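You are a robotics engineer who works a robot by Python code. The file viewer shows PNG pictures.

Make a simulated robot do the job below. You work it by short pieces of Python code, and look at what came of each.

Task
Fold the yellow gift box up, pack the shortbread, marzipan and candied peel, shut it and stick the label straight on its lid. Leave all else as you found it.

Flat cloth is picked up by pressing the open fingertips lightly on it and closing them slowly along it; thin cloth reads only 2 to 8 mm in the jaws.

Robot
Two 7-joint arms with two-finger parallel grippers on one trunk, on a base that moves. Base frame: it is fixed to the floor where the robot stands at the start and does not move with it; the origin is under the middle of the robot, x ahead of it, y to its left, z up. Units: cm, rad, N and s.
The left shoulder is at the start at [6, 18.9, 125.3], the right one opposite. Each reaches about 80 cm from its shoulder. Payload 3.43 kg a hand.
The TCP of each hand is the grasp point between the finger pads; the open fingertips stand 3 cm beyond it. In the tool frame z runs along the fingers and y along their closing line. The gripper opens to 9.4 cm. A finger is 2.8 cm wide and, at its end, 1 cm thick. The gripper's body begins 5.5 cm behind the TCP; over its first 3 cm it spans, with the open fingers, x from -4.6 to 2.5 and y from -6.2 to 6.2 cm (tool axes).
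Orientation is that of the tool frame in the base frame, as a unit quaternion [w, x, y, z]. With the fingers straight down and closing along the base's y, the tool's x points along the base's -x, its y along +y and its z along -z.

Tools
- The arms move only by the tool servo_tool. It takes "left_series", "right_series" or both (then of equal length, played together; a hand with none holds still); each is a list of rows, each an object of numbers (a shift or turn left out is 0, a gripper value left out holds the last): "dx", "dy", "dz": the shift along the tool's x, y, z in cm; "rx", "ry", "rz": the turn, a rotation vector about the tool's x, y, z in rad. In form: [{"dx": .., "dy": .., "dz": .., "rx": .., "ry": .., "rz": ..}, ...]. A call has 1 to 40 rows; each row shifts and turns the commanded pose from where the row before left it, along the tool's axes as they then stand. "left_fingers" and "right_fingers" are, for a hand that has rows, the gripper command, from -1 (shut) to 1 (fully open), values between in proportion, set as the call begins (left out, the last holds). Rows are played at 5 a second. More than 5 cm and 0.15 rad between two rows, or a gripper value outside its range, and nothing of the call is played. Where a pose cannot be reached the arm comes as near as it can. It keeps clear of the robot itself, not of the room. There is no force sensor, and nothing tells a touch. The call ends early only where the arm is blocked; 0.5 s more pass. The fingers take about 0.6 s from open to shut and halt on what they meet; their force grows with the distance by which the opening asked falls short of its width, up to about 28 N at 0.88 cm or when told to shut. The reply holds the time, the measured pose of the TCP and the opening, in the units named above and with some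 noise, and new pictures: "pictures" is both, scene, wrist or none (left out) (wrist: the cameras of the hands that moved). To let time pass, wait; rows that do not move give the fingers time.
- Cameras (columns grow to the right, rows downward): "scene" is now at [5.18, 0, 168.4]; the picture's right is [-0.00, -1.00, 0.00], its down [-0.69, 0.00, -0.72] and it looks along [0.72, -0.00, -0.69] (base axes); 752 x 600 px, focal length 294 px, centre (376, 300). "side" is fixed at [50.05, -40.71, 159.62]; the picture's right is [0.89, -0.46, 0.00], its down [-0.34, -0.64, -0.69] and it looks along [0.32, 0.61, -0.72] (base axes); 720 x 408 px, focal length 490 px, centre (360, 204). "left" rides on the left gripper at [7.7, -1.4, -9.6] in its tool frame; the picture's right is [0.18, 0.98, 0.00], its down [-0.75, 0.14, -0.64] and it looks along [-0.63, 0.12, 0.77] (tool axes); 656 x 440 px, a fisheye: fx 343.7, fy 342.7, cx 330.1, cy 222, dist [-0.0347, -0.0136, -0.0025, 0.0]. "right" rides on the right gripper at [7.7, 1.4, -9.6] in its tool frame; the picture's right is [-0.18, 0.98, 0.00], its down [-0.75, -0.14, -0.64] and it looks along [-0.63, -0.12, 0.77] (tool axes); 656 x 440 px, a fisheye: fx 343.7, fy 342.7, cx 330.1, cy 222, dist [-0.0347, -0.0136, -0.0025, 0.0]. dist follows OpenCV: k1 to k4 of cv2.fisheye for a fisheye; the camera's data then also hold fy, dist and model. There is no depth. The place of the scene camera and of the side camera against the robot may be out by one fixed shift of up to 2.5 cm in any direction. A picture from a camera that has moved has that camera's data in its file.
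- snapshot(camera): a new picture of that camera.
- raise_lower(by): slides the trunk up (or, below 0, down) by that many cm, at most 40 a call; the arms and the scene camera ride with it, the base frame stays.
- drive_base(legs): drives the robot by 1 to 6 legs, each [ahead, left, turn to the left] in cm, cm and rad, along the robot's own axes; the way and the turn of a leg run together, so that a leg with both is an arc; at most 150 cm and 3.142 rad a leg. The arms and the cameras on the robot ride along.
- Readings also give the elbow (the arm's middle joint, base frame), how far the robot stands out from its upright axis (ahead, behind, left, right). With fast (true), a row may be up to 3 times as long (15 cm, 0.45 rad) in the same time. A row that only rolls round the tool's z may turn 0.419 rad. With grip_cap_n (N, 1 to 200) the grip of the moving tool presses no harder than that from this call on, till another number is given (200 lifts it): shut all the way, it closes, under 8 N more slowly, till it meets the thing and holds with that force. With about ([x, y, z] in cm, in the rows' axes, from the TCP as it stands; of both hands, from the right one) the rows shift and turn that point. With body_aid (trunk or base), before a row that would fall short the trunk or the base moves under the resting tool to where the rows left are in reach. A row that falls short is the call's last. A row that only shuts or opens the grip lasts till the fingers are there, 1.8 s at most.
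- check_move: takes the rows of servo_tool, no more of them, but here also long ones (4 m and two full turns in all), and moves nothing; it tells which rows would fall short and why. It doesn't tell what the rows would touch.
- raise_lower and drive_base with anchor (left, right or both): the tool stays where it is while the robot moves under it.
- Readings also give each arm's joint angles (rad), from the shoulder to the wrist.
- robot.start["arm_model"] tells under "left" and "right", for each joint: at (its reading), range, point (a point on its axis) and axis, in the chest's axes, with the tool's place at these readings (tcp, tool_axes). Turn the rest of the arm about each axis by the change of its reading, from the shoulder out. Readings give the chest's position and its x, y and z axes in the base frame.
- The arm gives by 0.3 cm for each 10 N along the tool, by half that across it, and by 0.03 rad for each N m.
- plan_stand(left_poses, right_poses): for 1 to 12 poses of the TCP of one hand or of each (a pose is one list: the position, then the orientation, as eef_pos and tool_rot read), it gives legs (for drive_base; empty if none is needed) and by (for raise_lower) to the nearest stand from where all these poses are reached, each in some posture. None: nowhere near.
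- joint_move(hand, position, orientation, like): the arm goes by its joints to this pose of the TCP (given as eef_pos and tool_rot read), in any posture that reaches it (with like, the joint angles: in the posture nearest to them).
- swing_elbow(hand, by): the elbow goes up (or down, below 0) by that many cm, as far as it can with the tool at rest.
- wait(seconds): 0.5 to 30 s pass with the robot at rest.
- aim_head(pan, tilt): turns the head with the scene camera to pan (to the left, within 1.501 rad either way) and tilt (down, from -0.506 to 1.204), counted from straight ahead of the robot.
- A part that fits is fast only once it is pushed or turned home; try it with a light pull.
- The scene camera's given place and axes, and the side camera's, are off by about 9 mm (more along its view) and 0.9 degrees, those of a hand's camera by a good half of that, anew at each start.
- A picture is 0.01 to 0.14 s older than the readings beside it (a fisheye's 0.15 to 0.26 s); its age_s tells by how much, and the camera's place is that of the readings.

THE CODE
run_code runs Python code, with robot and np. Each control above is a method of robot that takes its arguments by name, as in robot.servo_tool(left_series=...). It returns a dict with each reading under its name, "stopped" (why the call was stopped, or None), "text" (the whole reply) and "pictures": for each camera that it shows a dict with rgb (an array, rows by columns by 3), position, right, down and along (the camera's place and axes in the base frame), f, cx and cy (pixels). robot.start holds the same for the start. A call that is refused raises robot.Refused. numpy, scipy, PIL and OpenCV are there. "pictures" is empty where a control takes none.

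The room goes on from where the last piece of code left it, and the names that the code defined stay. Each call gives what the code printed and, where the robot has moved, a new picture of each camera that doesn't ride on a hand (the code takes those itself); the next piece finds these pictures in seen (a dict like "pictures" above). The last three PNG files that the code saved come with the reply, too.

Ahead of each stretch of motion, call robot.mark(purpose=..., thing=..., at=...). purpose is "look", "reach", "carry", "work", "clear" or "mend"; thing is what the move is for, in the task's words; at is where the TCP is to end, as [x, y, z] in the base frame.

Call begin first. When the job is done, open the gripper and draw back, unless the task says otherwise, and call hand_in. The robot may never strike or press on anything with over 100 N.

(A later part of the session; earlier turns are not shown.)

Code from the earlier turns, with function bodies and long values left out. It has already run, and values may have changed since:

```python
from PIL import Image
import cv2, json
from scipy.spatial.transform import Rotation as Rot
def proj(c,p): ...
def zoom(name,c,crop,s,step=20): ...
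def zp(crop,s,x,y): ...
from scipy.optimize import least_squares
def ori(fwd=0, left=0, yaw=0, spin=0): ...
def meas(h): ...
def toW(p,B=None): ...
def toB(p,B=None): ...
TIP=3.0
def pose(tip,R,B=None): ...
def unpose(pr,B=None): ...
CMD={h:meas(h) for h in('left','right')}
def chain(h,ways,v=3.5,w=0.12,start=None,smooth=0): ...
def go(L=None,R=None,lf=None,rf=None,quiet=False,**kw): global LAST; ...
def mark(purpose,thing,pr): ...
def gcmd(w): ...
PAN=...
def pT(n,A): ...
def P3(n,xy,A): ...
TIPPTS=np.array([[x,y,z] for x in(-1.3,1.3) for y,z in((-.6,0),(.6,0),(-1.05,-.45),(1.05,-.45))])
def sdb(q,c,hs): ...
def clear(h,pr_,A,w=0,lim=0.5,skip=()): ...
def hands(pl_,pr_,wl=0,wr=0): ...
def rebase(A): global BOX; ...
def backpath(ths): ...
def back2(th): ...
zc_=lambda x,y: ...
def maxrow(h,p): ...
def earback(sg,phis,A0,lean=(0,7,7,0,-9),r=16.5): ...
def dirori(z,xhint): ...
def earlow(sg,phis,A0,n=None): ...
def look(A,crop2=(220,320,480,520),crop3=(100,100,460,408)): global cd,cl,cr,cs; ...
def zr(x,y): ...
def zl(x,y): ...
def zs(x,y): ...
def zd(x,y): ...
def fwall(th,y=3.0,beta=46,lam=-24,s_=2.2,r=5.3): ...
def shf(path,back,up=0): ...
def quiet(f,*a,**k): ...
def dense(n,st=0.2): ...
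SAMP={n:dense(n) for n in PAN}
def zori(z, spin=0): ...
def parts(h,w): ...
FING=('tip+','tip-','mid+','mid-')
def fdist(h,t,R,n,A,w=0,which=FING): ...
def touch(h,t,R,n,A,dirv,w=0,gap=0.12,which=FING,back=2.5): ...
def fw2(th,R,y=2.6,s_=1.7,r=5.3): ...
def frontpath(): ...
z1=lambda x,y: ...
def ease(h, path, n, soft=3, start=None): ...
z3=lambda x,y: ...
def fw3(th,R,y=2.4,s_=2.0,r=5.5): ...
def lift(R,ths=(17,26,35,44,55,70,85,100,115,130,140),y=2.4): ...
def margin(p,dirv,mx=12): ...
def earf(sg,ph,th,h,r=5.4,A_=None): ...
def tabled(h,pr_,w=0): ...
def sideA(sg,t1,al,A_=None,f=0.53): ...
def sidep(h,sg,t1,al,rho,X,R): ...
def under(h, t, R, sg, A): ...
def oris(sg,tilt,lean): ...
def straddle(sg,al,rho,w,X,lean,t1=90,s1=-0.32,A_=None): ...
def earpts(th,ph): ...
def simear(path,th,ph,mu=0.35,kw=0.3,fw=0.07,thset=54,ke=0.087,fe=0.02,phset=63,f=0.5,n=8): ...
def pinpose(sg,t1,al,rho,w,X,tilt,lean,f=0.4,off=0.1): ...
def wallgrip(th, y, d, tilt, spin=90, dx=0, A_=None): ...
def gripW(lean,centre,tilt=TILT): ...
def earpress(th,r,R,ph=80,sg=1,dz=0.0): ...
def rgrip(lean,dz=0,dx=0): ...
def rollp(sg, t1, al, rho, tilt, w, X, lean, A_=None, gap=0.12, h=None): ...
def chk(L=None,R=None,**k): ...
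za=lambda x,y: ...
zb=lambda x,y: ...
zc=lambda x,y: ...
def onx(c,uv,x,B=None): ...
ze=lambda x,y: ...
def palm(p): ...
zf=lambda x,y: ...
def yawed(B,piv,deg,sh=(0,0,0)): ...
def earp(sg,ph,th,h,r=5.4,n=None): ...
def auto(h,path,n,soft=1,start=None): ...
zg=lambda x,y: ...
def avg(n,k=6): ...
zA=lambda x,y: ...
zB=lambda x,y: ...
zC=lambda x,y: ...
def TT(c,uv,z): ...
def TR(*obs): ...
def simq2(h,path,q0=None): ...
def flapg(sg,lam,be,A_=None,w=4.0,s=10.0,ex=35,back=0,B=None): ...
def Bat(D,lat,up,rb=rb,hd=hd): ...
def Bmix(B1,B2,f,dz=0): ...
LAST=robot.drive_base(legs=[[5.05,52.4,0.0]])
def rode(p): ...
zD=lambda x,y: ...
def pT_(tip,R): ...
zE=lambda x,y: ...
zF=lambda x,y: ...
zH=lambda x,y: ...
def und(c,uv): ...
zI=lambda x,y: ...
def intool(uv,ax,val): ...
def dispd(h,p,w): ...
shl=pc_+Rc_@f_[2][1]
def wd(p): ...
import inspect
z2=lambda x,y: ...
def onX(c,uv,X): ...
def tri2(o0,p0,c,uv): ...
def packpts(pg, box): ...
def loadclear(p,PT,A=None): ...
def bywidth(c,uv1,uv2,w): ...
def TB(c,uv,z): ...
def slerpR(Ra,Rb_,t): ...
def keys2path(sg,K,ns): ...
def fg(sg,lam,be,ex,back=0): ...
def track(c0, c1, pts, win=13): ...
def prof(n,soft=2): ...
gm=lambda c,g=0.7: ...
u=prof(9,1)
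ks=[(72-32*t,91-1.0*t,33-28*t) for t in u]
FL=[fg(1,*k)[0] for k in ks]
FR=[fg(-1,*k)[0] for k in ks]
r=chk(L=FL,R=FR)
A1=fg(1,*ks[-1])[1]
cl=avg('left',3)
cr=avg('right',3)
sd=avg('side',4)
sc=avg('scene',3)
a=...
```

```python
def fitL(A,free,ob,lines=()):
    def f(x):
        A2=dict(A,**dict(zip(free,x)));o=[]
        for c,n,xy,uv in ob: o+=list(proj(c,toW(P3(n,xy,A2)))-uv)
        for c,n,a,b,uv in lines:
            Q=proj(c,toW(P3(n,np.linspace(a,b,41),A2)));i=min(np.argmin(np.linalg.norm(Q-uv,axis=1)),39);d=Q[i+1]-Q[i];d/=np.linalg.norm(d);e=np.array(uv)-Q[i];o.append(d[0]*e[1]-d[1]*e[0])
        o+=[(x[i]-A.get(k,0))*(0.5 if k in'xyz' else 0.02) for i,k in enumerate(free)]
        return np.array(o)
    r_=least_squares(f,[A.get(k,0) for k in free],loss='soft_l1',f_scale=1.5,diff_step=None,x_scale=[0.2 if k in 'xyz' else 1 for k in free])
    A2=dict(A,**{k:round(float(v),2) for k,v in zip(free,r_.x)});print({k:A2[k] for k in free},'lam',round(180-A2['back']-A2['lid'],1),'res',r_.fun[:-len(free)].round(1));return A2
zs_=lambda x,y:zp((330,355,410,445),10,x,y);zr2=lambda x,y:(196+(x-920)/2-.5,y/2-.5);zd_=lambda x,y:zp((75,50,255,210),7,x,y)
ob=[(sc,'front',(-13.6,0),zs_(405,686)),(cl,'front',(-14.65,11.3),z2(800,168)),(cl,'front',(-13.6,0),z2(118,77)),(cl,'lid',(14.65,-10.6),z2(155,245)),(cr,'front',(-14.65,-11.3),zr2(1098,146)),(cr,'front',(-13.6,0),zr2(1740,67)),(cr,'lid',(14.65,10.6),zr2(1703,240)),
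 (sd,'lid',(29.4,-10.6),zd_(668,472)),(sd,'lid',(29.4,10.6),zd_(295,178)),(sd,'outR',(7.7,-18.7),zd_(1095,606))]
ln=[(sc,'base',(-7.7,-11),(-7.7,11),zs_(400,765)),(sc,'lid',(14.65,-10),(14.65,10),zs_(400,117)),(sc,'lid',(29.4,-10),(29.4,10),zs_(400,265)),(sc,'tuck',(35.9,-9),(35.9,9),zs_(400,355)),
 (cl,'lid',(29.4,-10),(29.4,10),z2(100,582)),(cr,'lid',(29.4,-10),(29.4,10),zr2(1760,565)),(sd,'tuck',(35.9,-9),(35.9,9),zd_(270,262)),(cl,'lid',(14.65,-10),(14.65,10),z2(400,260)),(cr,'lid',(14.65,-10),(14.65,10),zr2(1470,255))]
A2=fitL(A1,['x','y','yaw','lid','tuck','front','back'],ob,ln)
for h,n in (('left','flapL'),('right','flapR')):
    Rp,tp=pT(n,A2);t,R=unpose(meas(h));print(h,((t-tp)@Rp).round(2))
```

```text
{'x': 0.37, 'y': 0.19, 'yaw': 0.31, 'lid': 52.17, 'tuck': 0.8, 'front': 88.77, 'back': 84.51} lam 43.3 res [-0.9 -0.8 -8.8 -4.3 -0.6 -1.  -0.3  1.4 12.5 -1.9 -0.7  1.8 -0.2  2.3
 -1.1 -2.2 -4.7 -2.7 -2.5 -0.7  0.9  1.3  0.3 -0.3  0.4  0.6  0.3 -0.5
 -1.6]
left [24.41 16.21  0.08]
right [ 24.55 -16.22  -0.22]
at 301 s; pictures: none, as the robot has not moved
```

```python
A2.update(x=0.55,front=87,back=86);A2['lid']=180-43-86
A0=rebase(A2);print(A0)
print(TIPPTS.round(2),FING)
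def Al(lam,ga=None,A=None):
    A=dict(A or A0);A['lid']=180-lam-A['back'];A['flapL']=A['flapR']=88
    if ga is not None: A['tuck']=ga
    return A
def pushc(n,xy,A,R,gap=0.2):
    Rp,tp=pT(n,A);nin=Rp[:,2];Q=TIPPTS@R.T;d=Q@nin;c=Q[d>d.max()-0.12].mean(0);c=c+(d.max()-c@nin)*nin
    return pose(P3(n,xy,A)-gap*nin-c,R)
def mind(h,p,A,w=0,skipp=('tip+','tip-','mid+','mid-'),skip=()):
    t,R=unpose(p);pp=t-TIP*R[:,2];best=(99,'')
    for n in PAN:
        if n in skip: continue
        q=(P3(n,SAMP[n],A)-pp)@R
        for k,(c,hs) in parts(h,w).items():
            if k in skipp: continue
            best=min(best,(round(float(sdb(q,c,hs).min()),1),k+'/'+n))
    return best
print(robot.start['arm_model']['right']['range'])
Rcur=unpose(CMD['right'])[1];res=[]
for yaw in (40,55,70,85):
  for lean in (30,40,50):
    for spin in (-20,0,20):
        R=ori(lean,0,yaw,spin)
        ps=[pushc('lid',(14.65+5.5,-2.5),Al(l),R) for l in (43,25,0)]
        Q,e,dq=simq2('right',chain('right',ps,v=3,w=0.15))
        ang=np.degrees(np.linalg.norm(Rot.from_matrix(R@Rcur.T).as_rotvec()))
        print(yaw,lean,spin,[mind('right',p,Al(l,0)) for p,l in zip(ps[::2],(43,0))],mind('right',ps[0],Al(43,0),skipp=('tip+','tip-'))[0],e,Q[-1].round(1),round(ang))
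```

```text
box in T [15.07 52.8   0.  ] -0.2
{'back': 86, 'lid': 51, 'flapR': np.float64(90.0), 'ebR': 90, 'ebL': 90, 'flapL': np.float64(90.0), 'front': 87, 'efL': 90, 'outL': 90, 'topL': 86.39999999999999, 'inL': 93.60000000000001, 'tuck': 0.8, 'efR': 90, 'outR': 89, 'topR': 86.39999999999999, 'inR': 93.60000000000001}
[[-1.3  -0.6   0.  ]
 [-1.3   0.6   0.  ]
 [-1.3  -1.05 -0.45]
 [-1.3   1.05 -0.45]
 [ 1.3  -0.6   0.  ]
 [ 1.3   0.6   0.  ]
 [ 1.3  -1.05 -0.45]
 [ 1.3   1.05 -0.45]] ('tip+', 'tip-', 'mid+', 'mid-')
[[-2.25147, 2.25147], [-0.31416, 2.70526], [-0.45379, 1.65806], [0.03491, 2.56563], [-2.86234, 2.86234], [-2.00713, 0.95993], [-3.00197, 3.00197]]
40 30 -20 [(-1.2, 'cam/tuck'), (5.6, 'cam/tuck')] -1.2 0.0 [-0.3  0.8  0.4  1.7 -0.6 -0.3  0.6] 38
40 30 0 [(-1.6, 'cam/tuck'), (5.3, 'cam/inR')] -1.6 0.0 [-0.3  0.8  0.5  1.7 -0.7 -0.3  0.3] 47
40 30 20 [(-1.0, 'cam/tuck'), (5.1, 'cam/inR')] -1.0 0.0 [-0.3  0.7  0.5  1.7 -0.7 -0.3 -0.1] 62
40 40 -20 [(-1.0, 'brk/tuck'), (3.3, 'cam/tuck')] -1.0 0.0 [-0.2  0.7  0.6  1.7 -0.5 -0.6  0.4] 34
40 40 0 [(-0.6, 'body/tuck'), (2.9, 'cam/outR')] -0.6 0.0 [-0.2  0.7  0.6  1.7 -0.5 -0.6  0.1] 43
40 40 20 [(-1.1, 'body/tuck'), (2.7, 'cam/outR')] -1.1 0.0 [-0.2  0.7  0.7  1.7 -0.5 -0.6 -0.3] 58
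40 50 -20 [(-1.5, 'wrist/tuck'), (0.8, 'cam/tuck')] -1.5 0.0 [-0.2  0.7  0.8  1.7 -0.5 -0.9  0.4] 33
40 50 0 [(-1.7, 'wrist/tuck'), (0.4, 'cam/tuck')] -1.7 0.0 [-0.2  0.7  0.8  1.7 -0.5 -0.9  0. ] 41
40 50 20 [(-1.8, 'wrist/tuck'), (0.8, 'cam/outR')] -1.8 0.0 [-0.2  0.7  0.8  1.7 -0.5 -0.9 -0.3] 55
55 30 -20 [(-1.8, 'cam/tuck'), (5.5, 'cam/inR')] -1.8 0.0 [-0.2  0.8  0.3  1.7 -1.1 -0.4  0.8] 49
55 30 0 [(-0.5, 'cam/tuck'), (5.3, 'cam/inR')] -0.5 0.0 [-0.2  0.8  0.4  1.7 -1.2 -0.4  0.5] 60
55 30 20 [(-0.0, 'body/lid'), (5.7, 'cam/outR')] -0.0 0.0 [-0.2  0.8  0.4  1.7 -1.2 -0.4  0.1] 75
55 40 -20 [(0.2, 'cam/tuck'), (3.2, 'cam/outR')] 0.2 0.0 [-0.2  0.8  0.5  1.7 -1.  -0.6  0.5] 46
55 40 0 [(-0.4, 'body/lid'), (3.0, 'cam/outR')] -0.4 0.0 [-0.1  0.8  0.5  1.7 -1.  -0.6  0.2] 57
55 40 20 [(-0.8, 'body/lid'), (3.9, 'cam/outR')] -0.8 0.0 [-0.1  0.8  0.6  1.6 -1.  -0.6 -0.1] 72
55 50 -20 [(-0.5, 'body/lid'), (1.1, 'cam/outR')] -0.5 0.0 [-0.1  0.8  0.6  1.6 -0.9 -0.8  0.4] 46
55 50 0 [(-1.1, 'body/lid'), (1.1, 'cam/outR')] -1.1 0.0 [-0.1  0.8  0.7  1.6 -0.9 -0.8  0.1] 56
55 50 20 [(-1.5, 'body/lid'), (2.3, 'cam/outR')] -1.5 0.0 [-0.1  0.8  0.7  1.6 -1.  -0.8 -0.2] 69
70 30 -20 [(0.1, 'cam/tuck'), (5.9, 'cam/outR')] 0.1 0.0 [-0.2  0.9  0.2  1.7 -1.6 -0.5  1. ] 61
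70 30 0 [(0.9, 'body/lid'), (5.8, 'cam/outR')] 0.7 0.0 [-0.2  0.9  0.3  1.7 -1.6 -0.5  0.6] 74
70 30 20 [(0.5, 'body/lid'), (5.9, 'root+/lid')] 0.5 0.0 [-0.2  0.9  0.3  1.7 -1.6 -0.5  0.3] 89
70 40 -20 [(0.1, 'cam/lid'), (4.0, 'cam/outR')] 0.1 0.0 [-0.1  0.9  0.4  1.6 -1.4 -0.6  0.7] 60
70 40 0 [(0.0, 'body/lid'), (4.2, 'cam/outR')] 0.0 0.0 [-0.1  0.9  0.4  1.6 -1.4 -0.6  0.4] 72
70 40 20 [(-0.3, 'body/lid'), (4.9, 'body/lid')] -0.3 0.0 [-0.1  0.8  0.5  1.6 -1.4 -0.6  0. ] 86
70 50 -20 [(-0.1, 'body/lid'), (2.1, 'cam/outR')] -0.1 0.0 [-0.   0.9  0.5  1.6 -1.4 -0.8  0.6] 60
70 50 0 [(-0.6, 'body/lid'), (2.8, 'cam/outR')] -0.6 0.0 [-0.   0.9  0.6  1.5 -1.4 -0.8  0.2] 70
70 50 20 [(-1.0, 'body/lid'), (3.5, 'body/lid')] -1.0 0.0 [-0.   0.9  0.6  1.5 -1.4 -0.8 -0.1] 84
85 30 -20 [(2.1, 'cam/lid'), (5.9, 'root-/lid')] 1.0 0.0 [-0.1  1.   0.2  1.6 -2.  -0.6  1.1] 75
85 30 0 [(1.6, 'body/lid'), (6.1, 'root+/lid')] 0.9 0.0 [-0.1  1.   0.2  1.6 -2.  -0.6  0.7] 88
85 30 20 [(1.5, 'body/lid'), (5.9, 'root+/lid')] 0.8 0.0 [-0.1  1.   0.2  1.6 -2.  -0.6  0.4] 103
85 40 -20 [(1.5, 'body/lid'), (4.8, 'body/inR')] 0.9 0.0 [-0.1  1.   0.3  1.5 -1.8 -0.7  0.9] 74
85 40 0 [(0.8, 'body/lid'), (5.2, 'cam/outR')] 0.7 0.0 [-0.1  1.   0.3  1.5 -1.8 -0.7  0.5] 86
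85 40 20 [(0.5, 'body/lid'), (4.9, 'body/lid')] 0.5 0.0 [-0.1  0.9  0.4  1.5 -1.8 -0.7  0.2] 101
85 50 -20 [(0.7, 'body/lid'), (3.4, 'body/inR')] 0.7 0.0 [ 0.   1.   0.4  1.5 -1.8 -0.9  0.7] 75
85 50 0 [(0.0, 'body/lid'), (4.0, 'cam/outR')] 0.0 0.0 [ 0.   1.   0.4  1.4 -1.8 -0.9  0.4] 85
85 50 20 [(-0.2, 'body/lid'), (3.4, 'body/inR')] -0.2 0.0 [ 0.   1.   0.5  1.4 -1.8 -0.9  0.1] 99
at 301 s; pictures: none, as the robot has not moved
```

```python
Rtop=ori(35,0,95,-20)
def rtop(lam,s_=5.5,Y=-4.0,gap=0.2): return pushc('lid',(14.65+s_,Y),Al(lam),Rtop,gap)
print([mind('right',rtop(l),Al(l,0)) for l in (43,30,0)],mind('right',rtop(43),Al(43,0),skipp=('tip+','tip-')))
t0,R0_=unpose(CMD['right']);print(t0)
t1=t0-3.9*R0_[:,2]
Ra=[CMD['right']]*2+chain('right',[(*pose(t0-1.5*R0_[:,2],R0_),1),(*pose(t1,R0_),2)])
tt=unpose(rtop(43.5))[0];print(tt)
w=[pose(t1+[-0.2,-3.5,0],R0_),pose(t1+[0.8,-7,0.4],slerpR(R0_,Rtop,0.12)),pose((-1,-18.5,14),slerpR(R0_,Rtop,0.45)),pose((4.5,-13,15.3),slerpR(R0_,Rtop,0.88)),pose(tt+[1.0,-1.5,1.6],Rtop),rtop(43.5)]
Rb2=auto('right',chain('right',w,start=Ra[-1],v=2,smooth=1),16,0,start=Ra[-1])
A=Al(43,0)
print([mind('right',p,A,2.2,skipp=()) for p in Ra[2:]]);print([mind('right',p,A,2.2 if i<6 else 0,skipp=()) for i,p in enumerate(Rb2)])
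print(min(hands(CMD['left'],p,0.3,2.2) for p in Rb2))
Q,e,dq=simq2('right',Ra+Rb2);print(len(Rb2),e,dq,Q[::3].round(2));chk(R=Ra+Rb2)
```

```text
[(2.4, 'body/lid'), (4.2, 'body/lid'), (5.4, 'body/inR')] (1.1, 'mid+/lid')
[ -2.98531064 -10.87400715   9.45497512]
[ 5.39380059 -2.99850671 11.1862859 ]
[(1.0, 'tip+/flapR'), (1.1, 'tip+/flapR'), (1.8, 'tip+/flapR')]
[(1.7, 'tip+/flapR'), (3.4, 'tip+/flapR'), (4.9, 'tip+/flapR'), (5.1, 'tip+/flapR'), (5.3, 'tip+/flapR'), (5.5, 'tip+/flapR'), (5.9, 'tip+/flapR'), (5.0, 'tip+/flapR'), (4.2, 'tip+/lid'), (3.9, 'tip+/flapR'), (3.6, 'tip+/flapR'), (2.5, 'tip+/flapR'), (2.1, 'tip+/lid'), (2.0, 'tip+/lid'), (1.1, 'tip+/lid'), (0.2, 'tip+/lid')]
(12.6, 'tip-', 'tip+')
16 0.0 0.29 [[-0.44  0.57  1.01  1.87  0.37 -1.24  0.13]
 [-0.49  0.5   1.03  1.96  0.41 -1.27  0.17]
 [-0.12  0.43  1.06  2.04  0.03 -1.33  0.01]
 [ 0.29  0.41  0.81  2.03 -0.67 -0.9  -0.09]
 [ 0.29  0.58  0.47  1.92 -1.38 -0.65  0.35]
 [ 0.18  0.81  0.18  1.68 -2.11 -0.75  0.95]
 [ 0.01  0.98  0.1   1.47 -2.26 -0.84  1.16]]
every row is in reach
at 301 s; pictures: scene, side
```

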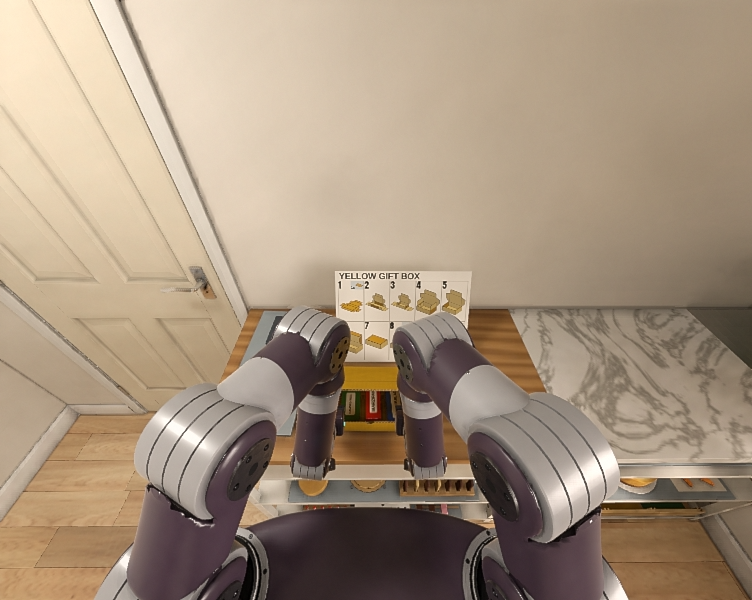

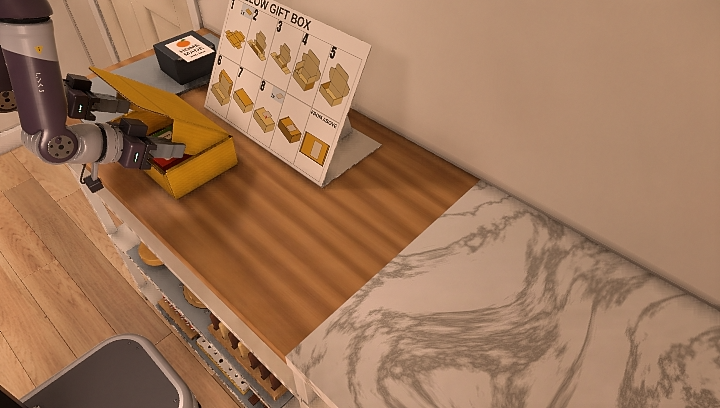

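```python
mark('clear','lid flaps of the gift box',Ra[-1])
go(R=Ra,rf=gcmd(2.2),grip_cap_n=200)
A=Al(43,0)
look(A,crop2=(280,320,460,470),crop3=(60,20,300,220))
```

```text
left tip [-2.79 10.39  9.47] err [ 0.08 -0.14  0.02] rot [-0.  -0.4  0.3] open 0.25 q [-0.44  0.71  0.83  1.99  0.38 -1.31  0.16]
right tip [ -5.89 -10.76  11.63] err [ 0.29  0.1  -0.06] rot [-0.1  0.1 -0.1] open 2.16 q [-0.52  0.47  1.04  1.99  0.44 -1.28  0.18]
at 303 s; pictures: scene, side, o1.png, o2.png, o3.png
```

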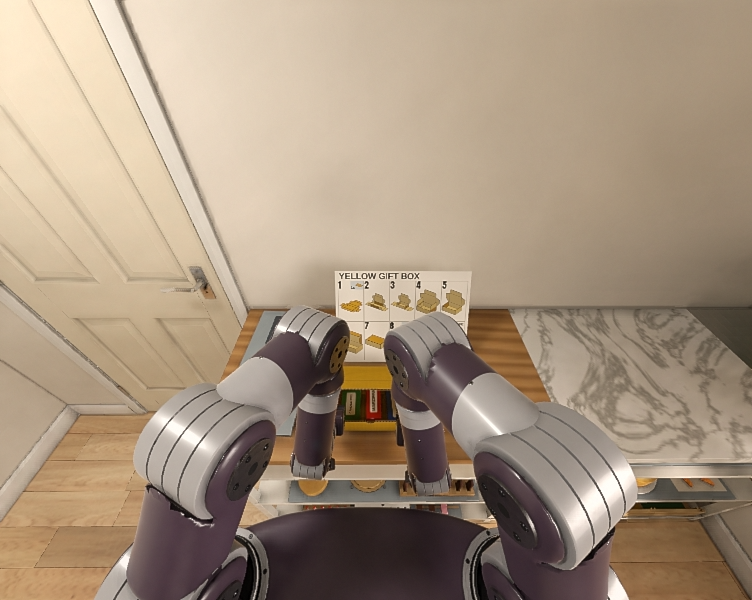

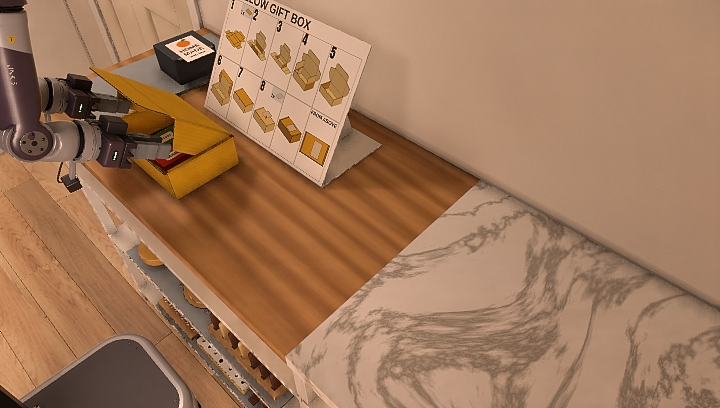

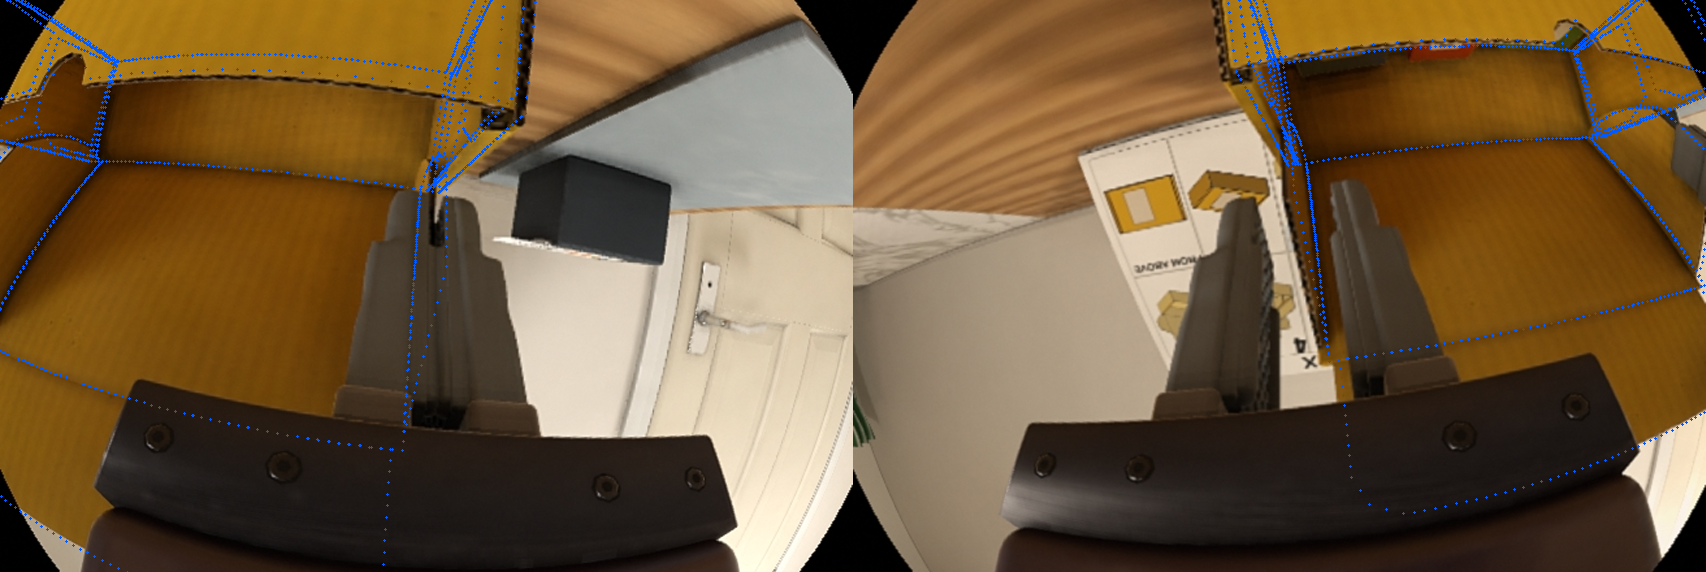

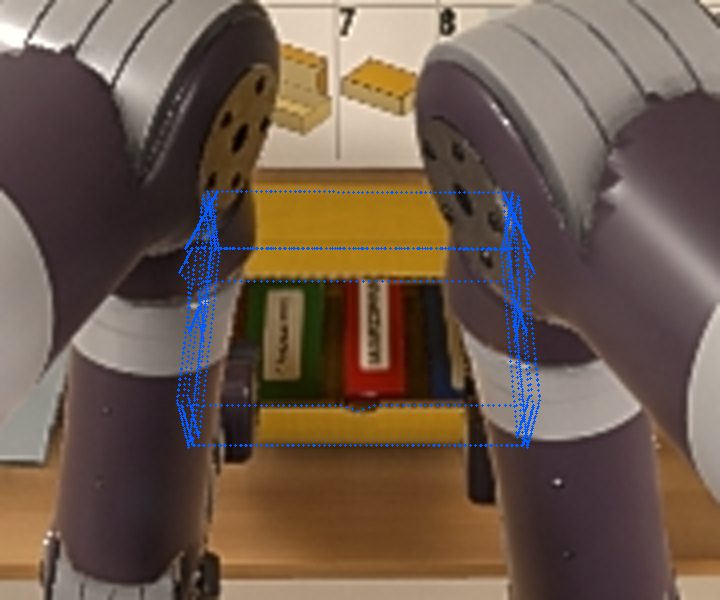

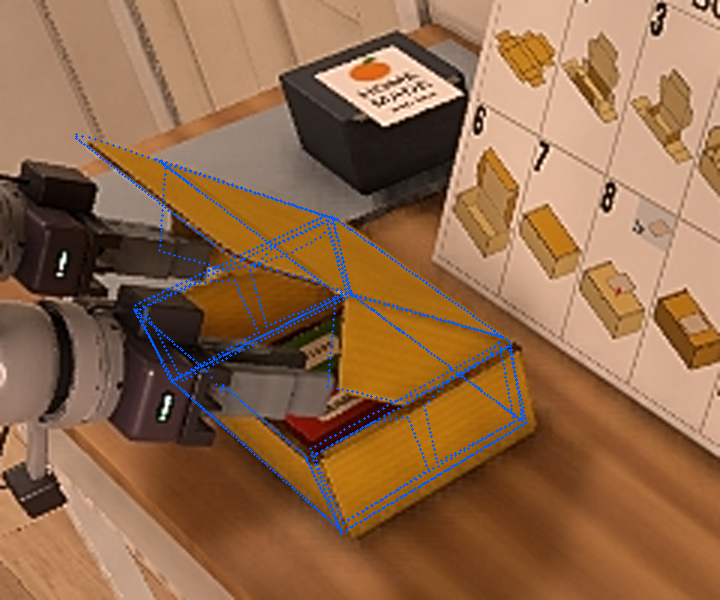

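```python
mark('reach','lid of the gift box',Rb2[-1])
go(R=Rb2,rf=-1)
look(A,crop2=(280,320,460,470),crop3=(60,20,300,220))
```

```text
left tip [-2.84 10.35  9.48] err [ 0.03 -0.18  0.02] rot [ 0.1 -0.4  0.2] open 0.25 q [-0.44  0.71  0.83  1.99  0.38 -1.32  0.16]
right tip [ 5.64 -2.89 11.05] err [ 0.25  0.11 -0.14] rot [-0.5  0.1 -0. ] open 0.0 q [-0.07  1.04  0.09  1.45 -2.25 -0.81  1.18]
at 306 s; pictures: scene, side, o1.png, o2.png, o3.png
```

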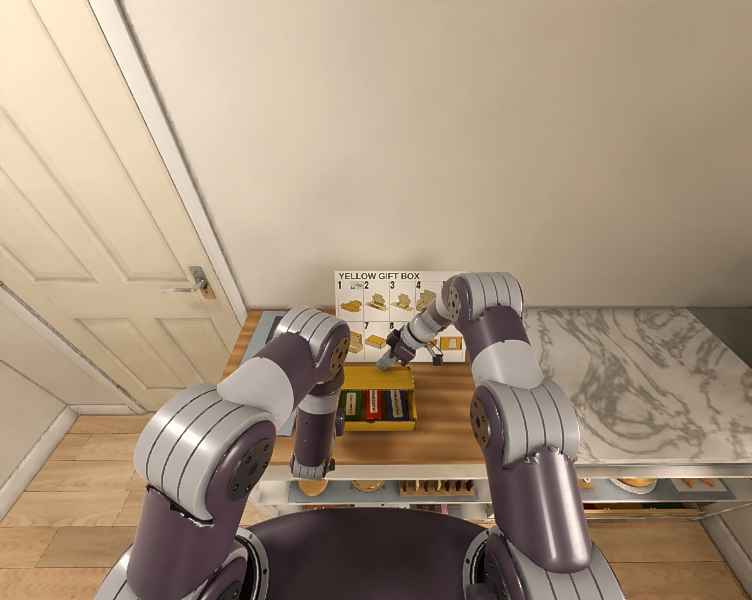

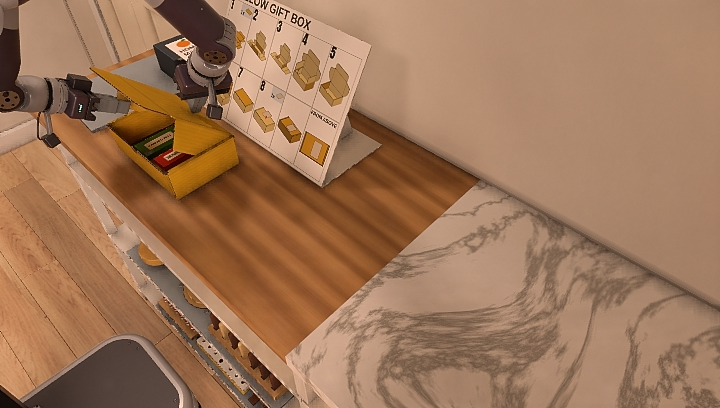

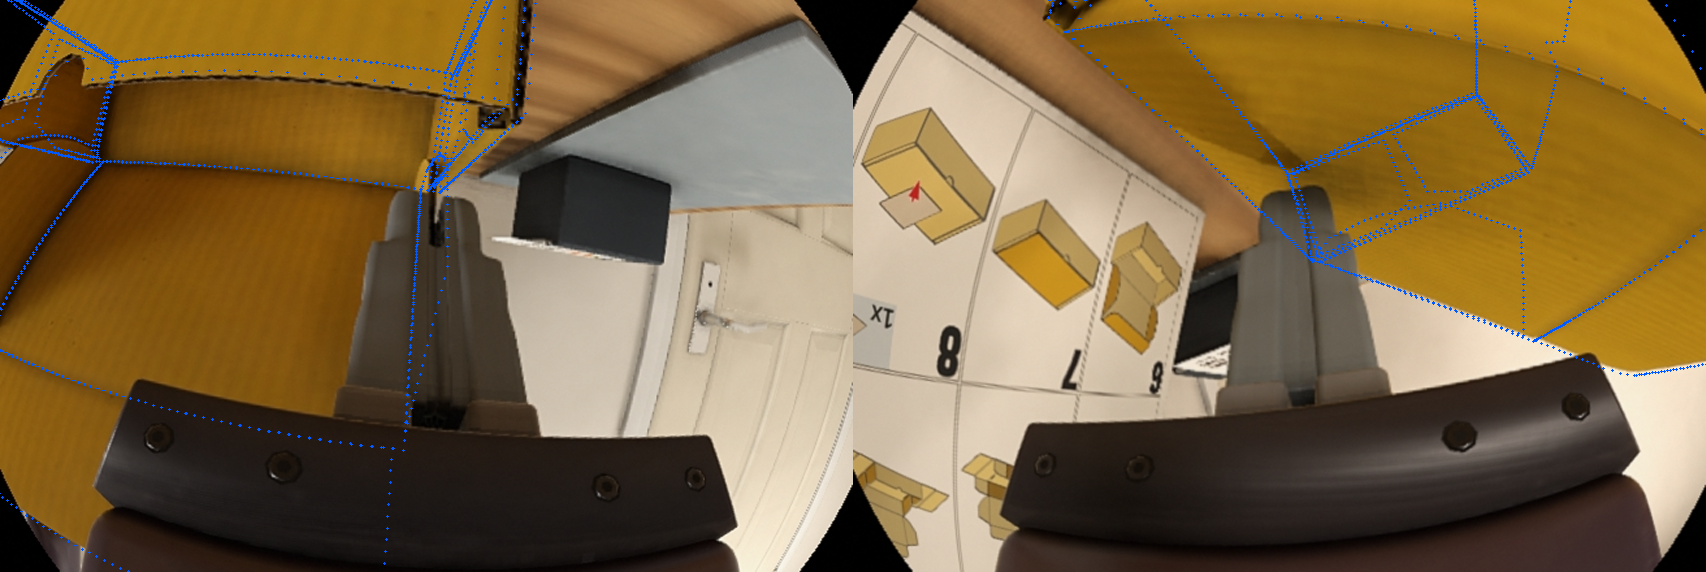

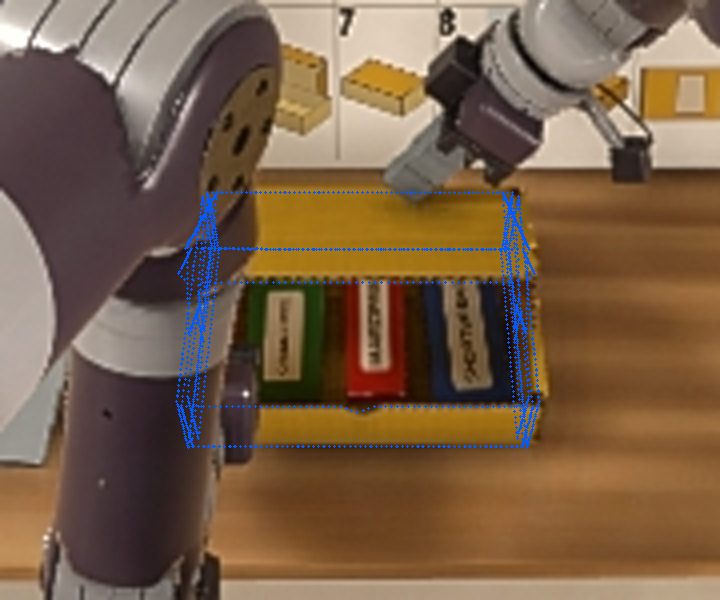

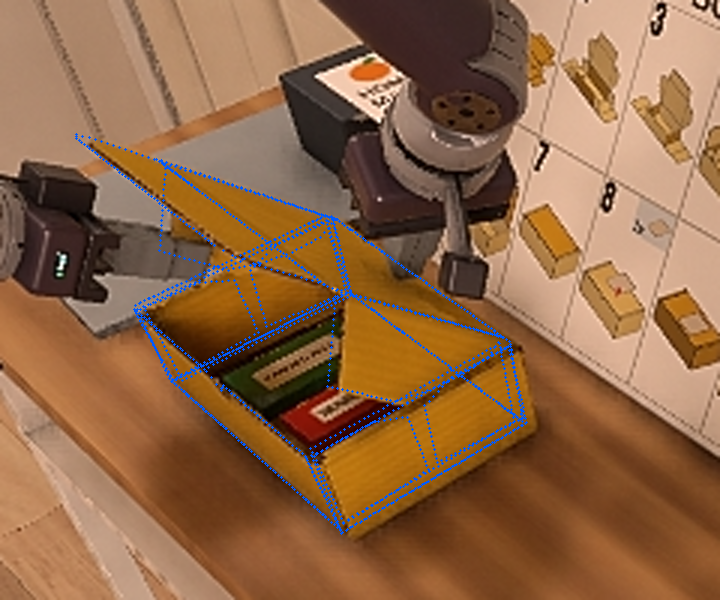

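```python
A0=rebase(dict(A0,x=0.15,y=-0.3,yaw=0.6))
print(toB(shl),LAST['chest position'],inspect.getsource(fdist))
def tuckp(lam,ga,R,rho,Y=1.5,gap=0.2):
    A=Al(lam,ga);Rp,tp=pT('tuck',A);t=P3('tuck',(29.4+rho,Y),A)
    return pose(touch('left',t,R,'tuck',A,Rp[:,2],gap=gap,back=4),R)
for yaw,lean in [(0,28),(0,35),(0,42),(-25,35),(-25,45),(-45,45),(-60,45)]:
    R=ori(lean,0,yaw)
    ks=[(37,0),(37,30),(37,60),(37,90),(32,102),(26,102)]
    ps=[tuckp(l,g,R,5.0) for l,g in ks]
    Q,e,dq=simq2('left',chain('left',ps,v=3,w=0.15))
    Qs=[simq2('left',chain('left',ps[:i+1],v=3,w=0.15))[0][-1] for i in (0,2,5)]
    print(yaw,lean,e,[q.round(2)[[1,2,3,4,5]] for q in Qs],min(mind('left',p,Al(*k)) for p,k in zip(ps,ks)),min(hands(p,rtop(k[0]),0,0) for p,k in zip(ps,ks)))
    if yaw==0 and lean==35: print([unpose(p)[0].round(1) for p in ps])
```

```text
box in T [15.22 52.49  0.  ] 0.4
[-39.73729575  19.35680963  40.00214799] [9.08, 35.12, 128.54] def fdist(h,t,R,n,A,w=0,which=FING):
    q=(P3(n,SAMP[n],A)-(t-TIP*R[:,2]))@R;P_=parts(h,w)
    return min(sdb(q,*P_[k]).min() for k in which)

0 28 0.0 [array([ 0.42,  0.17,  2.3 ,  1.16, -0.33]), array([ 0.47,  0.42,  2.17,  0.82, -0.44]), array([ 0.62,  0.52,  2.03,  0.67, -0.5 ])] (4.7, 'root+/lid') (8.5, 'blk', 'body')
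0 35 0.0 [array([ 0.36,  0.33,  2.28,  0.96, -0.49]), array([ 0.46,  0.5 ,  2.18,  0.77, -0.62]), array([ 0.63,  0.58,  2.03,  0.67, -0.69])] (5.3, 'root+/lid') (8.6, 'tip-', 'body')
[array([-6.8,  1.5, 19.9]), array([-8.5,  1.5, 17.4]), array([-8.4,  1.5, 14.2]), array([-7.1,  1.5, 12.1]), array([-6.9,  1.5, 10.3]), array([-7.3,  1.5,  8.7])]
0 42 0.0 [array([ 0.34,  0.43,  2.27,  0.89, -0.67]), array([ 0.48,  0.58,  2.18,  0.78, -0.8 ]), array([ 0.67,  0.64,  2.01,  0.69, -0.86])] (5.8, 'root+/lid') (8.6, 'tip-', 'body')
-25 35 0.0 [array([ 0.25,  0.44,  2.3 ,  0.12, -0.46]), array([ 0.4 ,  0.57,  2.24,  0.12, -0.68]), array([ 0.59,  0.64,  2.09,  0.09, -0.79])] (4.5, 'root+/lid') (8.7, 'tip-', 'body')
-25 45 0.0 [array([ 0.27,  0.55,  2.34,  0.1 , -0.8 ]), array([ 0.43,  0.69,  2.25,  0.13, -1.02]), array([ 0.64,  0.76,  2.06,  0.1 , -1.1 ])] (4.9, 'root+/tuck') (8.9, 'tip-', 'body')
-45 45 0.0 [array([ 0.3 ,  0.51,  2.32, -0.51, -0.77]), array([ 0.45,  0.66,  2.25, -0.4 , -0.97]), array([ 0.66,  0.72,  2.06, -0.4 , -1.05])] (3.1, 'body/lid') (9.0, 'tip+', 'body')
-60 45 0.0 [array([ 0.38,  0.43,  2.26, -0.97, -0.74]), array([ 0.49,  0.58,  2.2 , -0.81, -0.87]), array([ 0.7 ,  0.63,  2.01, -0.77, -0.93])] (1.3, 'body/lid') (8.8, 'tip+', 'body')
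at 306 s; pictures: none, as the robot has not moved
```

```python
t0,R0_=unpose(CMD['left']);t1=t0-3.9*R0_[:,2]
La=[CMD['left']]*2+chain('left',[(*pose(t0-1.5*R0_[:,2],R0_),1),(*pose(t1,R0_),2)])
Rp_=[rtop(42),rtop(41),rtop(40.5),rtop(40),rtop(40)]
print([mind('left',p,Al(40,0),2.2,skipp=()) for p in La[2:]])
mark('clear','lid flaps of the gift box',La[-1])
go(L=La,R=Rp_,lf=gcmd(2.2),grip_cap_n=200)
A=Al(40,0)
look(A,crop2=(280,320,460,470),crop3=(60,20,300,220))
```

```text
[(1.0, 'tip-/flapL'), (1.0, 'tip-/flapL'), (1.7, 'tip-/flapL')]
left tip [-6.08 10.99 11.81] err [0.02 0.08 0.12] rot [ 0.1 -0.3  0.3] open 2.16 q [-0.52  0.61  0.87  2.11  0.44 -1.37  0.22]
right tip [ 5.55 -2.85 11.03] err [0.38 0.15 0.07] rot [-0.1  0.2 -0.3] open 0.0 q [-0.06  1.05  0.09  1.44 -2.25 -0.82  1.17]
at 308 s; pictures: scene, side, o1.png, o2.png, o3.png
```

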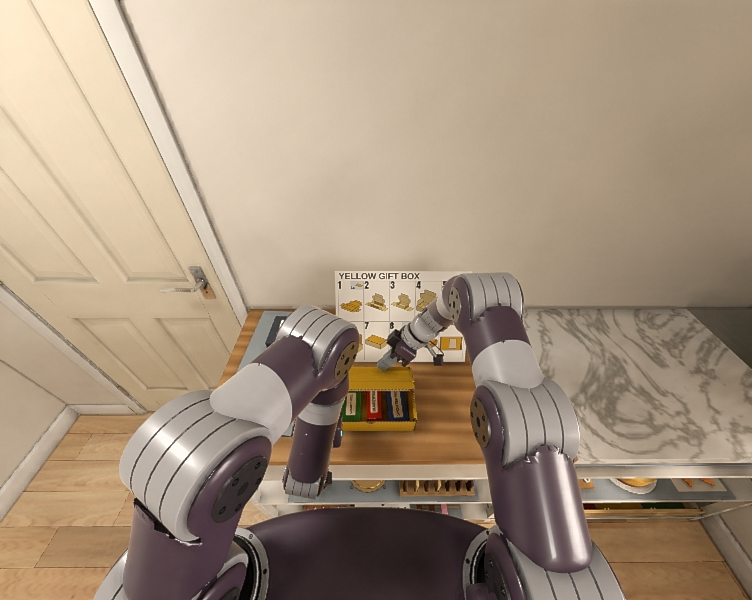

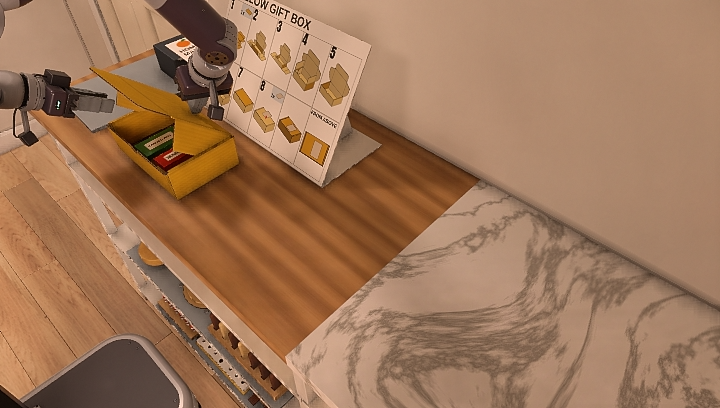

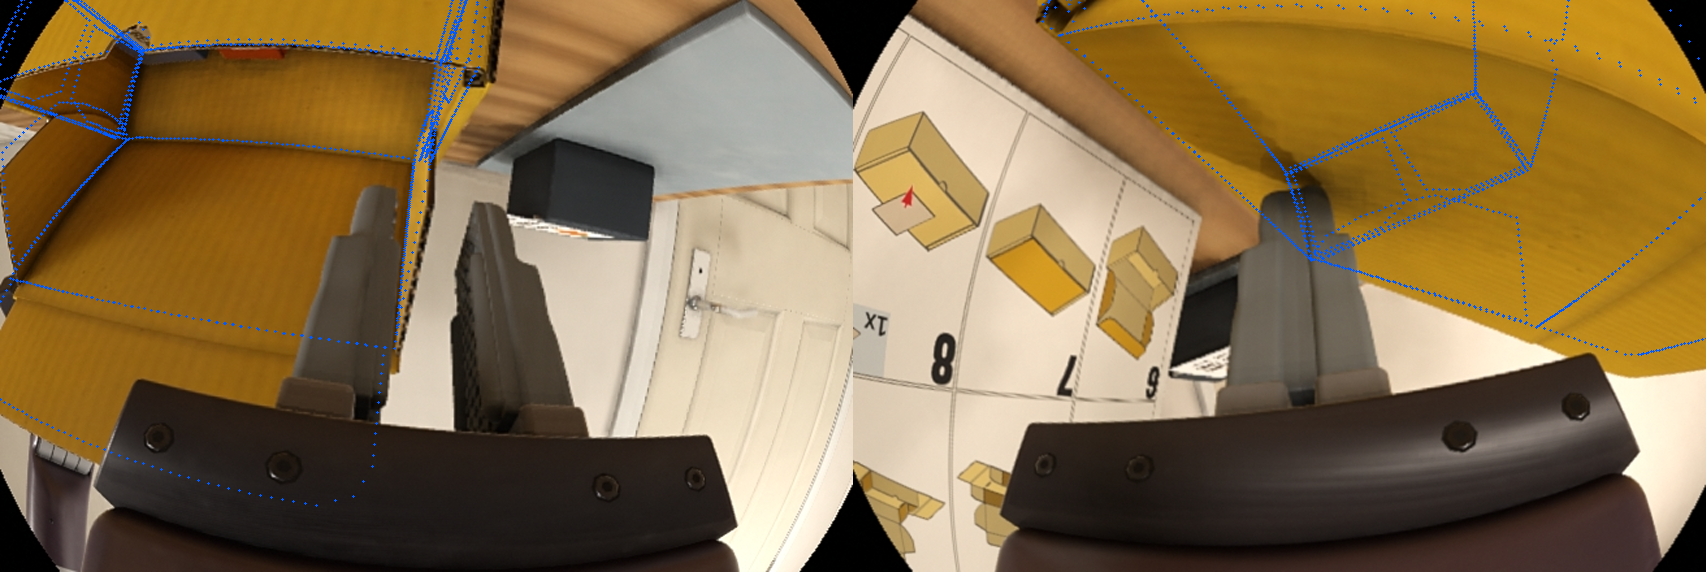

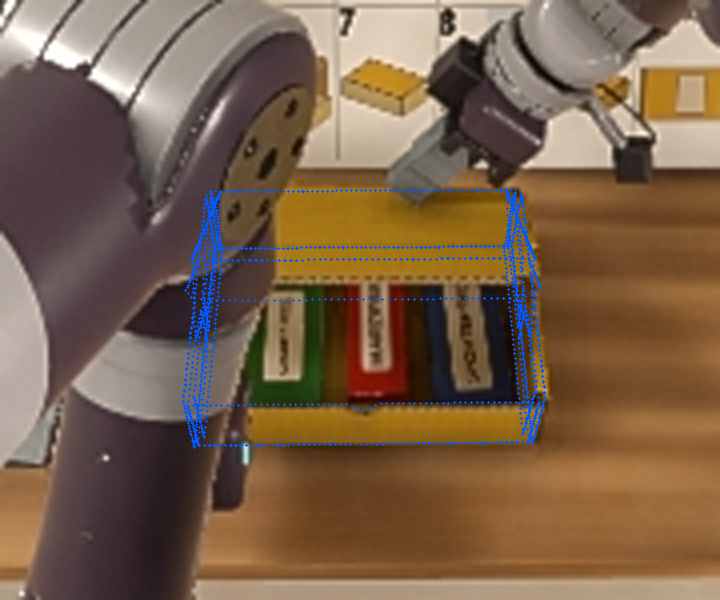

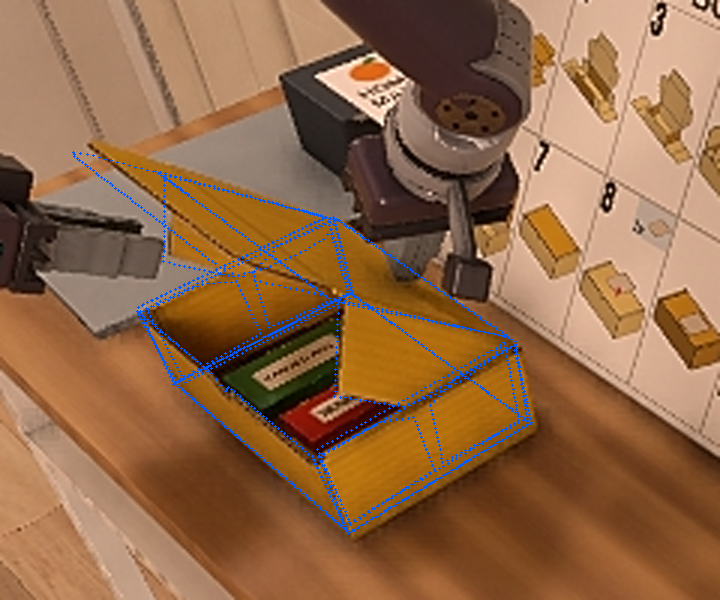

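```python
RT=ori(35,0,0)
t1,R0_=unpose(CMD['left'])
p0=tuckp(38,0,RT,5.0);tp0=unpose(p0)[0];print(tp0)
hov=pose(tp0+[0.5,0,1.3],RT)
w=[pose(t1+[0,3.5,0.2],ori(54,0,-4)),pose(t1+[0.8,6.5,2],ori(50,0,-14)),pose((-4.3,16.5,20),ori(41,0,-22)),pose((-4.6,10,23.5),ori(36,0,-12)),pose(tp0+[1.2,1.5,2.8],RT),hov]
Lb=auto('left',chain('left',w,v=2,smooth=1),15,0)
print([mind('left',p,Al(43 if i<9 else 39,0),2.2 if i<3 else 0.5,skipp=()) for i,p in enumerate(Lb)])
Q,e,dq=simq2('left',Lb);print(len(Lb),e,dq,Q[::2].round(2))
Rp_=[CMD['right']]*5+[rtop(l) for l in (39,38,37,36,35)]
print(min(hands(p,Rp_[-1],0,0) for p in Lb));chk(L=Lb,R=Rp_)
```

```text
[-6.59903422  1.5        20.1587554 ]
[(1.6, 'tip-/flapL'), (2.6, 'tip-/flapL'), (4.1, 'tip-/flapL'), (5.5, 'body/tuck'), (5.1, 'mid-/tuck'), (4.9, 'mid-/tuck'), (4.2, 'tip-/tuck'), (2.7, 'tip-/tuck'), (1.7, 'tip-/tuck'), (3.3, 'tip-/tuck'), (3.3, 'tip-/tuck'), (3.1, 'tip-/tuck'), (2.8, 'tip+/tuck'), (1.9, 'tip+/tuck'), (1.2, 'tip+/tuck')]
15 0.0 0.28 [[-0.35  0.6   0.88  2.13  0.26 -1.41  0.14]
 [ 0.05  0.52  0.82  2.21 -0.19 -1.29 -0.1 ]
 [ 0.15  0.36  0.64  2.33 -0.39 -0.96 -0.1 ]
 [ 0.07  0.24  0.48  2.39 -0.42 -0.67  0.03]
 [-0.16  0.16  0.41  2.41 -0.1  -0.49  0.03]
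 [-0.4   0.19  0.31  2.4   0.41 -0.4  -0.16]
 [-0.61  0.32  0.19  2.38  0.9  -0.42 -0.35]
 [-0.71  0.39  0.18  2.34  1.02 -0.46 -0.35]]
(8.1, 'tip-', 'body')
every row is in reach
at 308 s; pictures: scene, side
```

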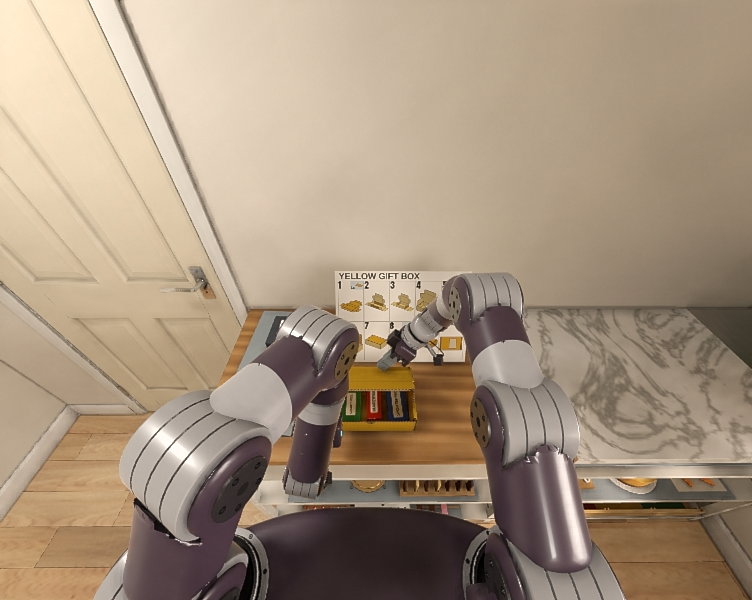

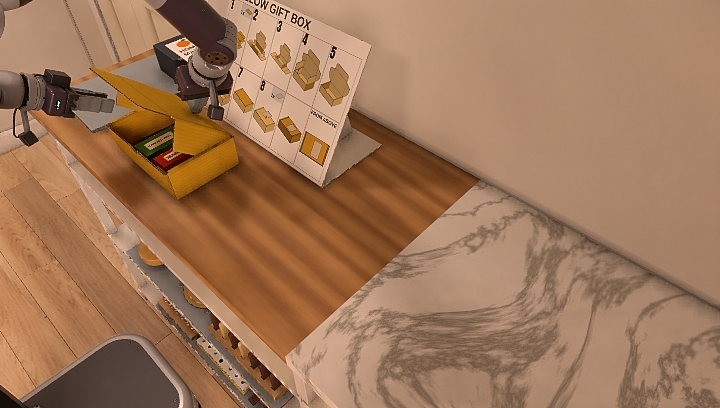

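```python
mark('reach','front tuck of the lid',p0)
go(L=Lb,R=Rp_,lf=-1)
A=Al(38,0)
look(A,crop2=(280,320,460,470),crop3=(60,20,300,220))
```

```text
left tip [-6.1   1.53 21.27] err [ 0.    0.03 -0.19] rot [ 0.1 -0.3  0.1] open 0.03 q [-0.72  0.33  0.26  2.3   1.07 -0.46 -0.38]
right tip [ 4.91 -2.87 10.79] err [0.28 0.21 0.01] rot [-0.3  0.2 -0.1] open 0.0 q [-0.06  1.05  0.06  1.5  -2.24 -0.81  1.14]
at 311 s; pictures: scene, side, o1.png, o2.png, o3.png
```

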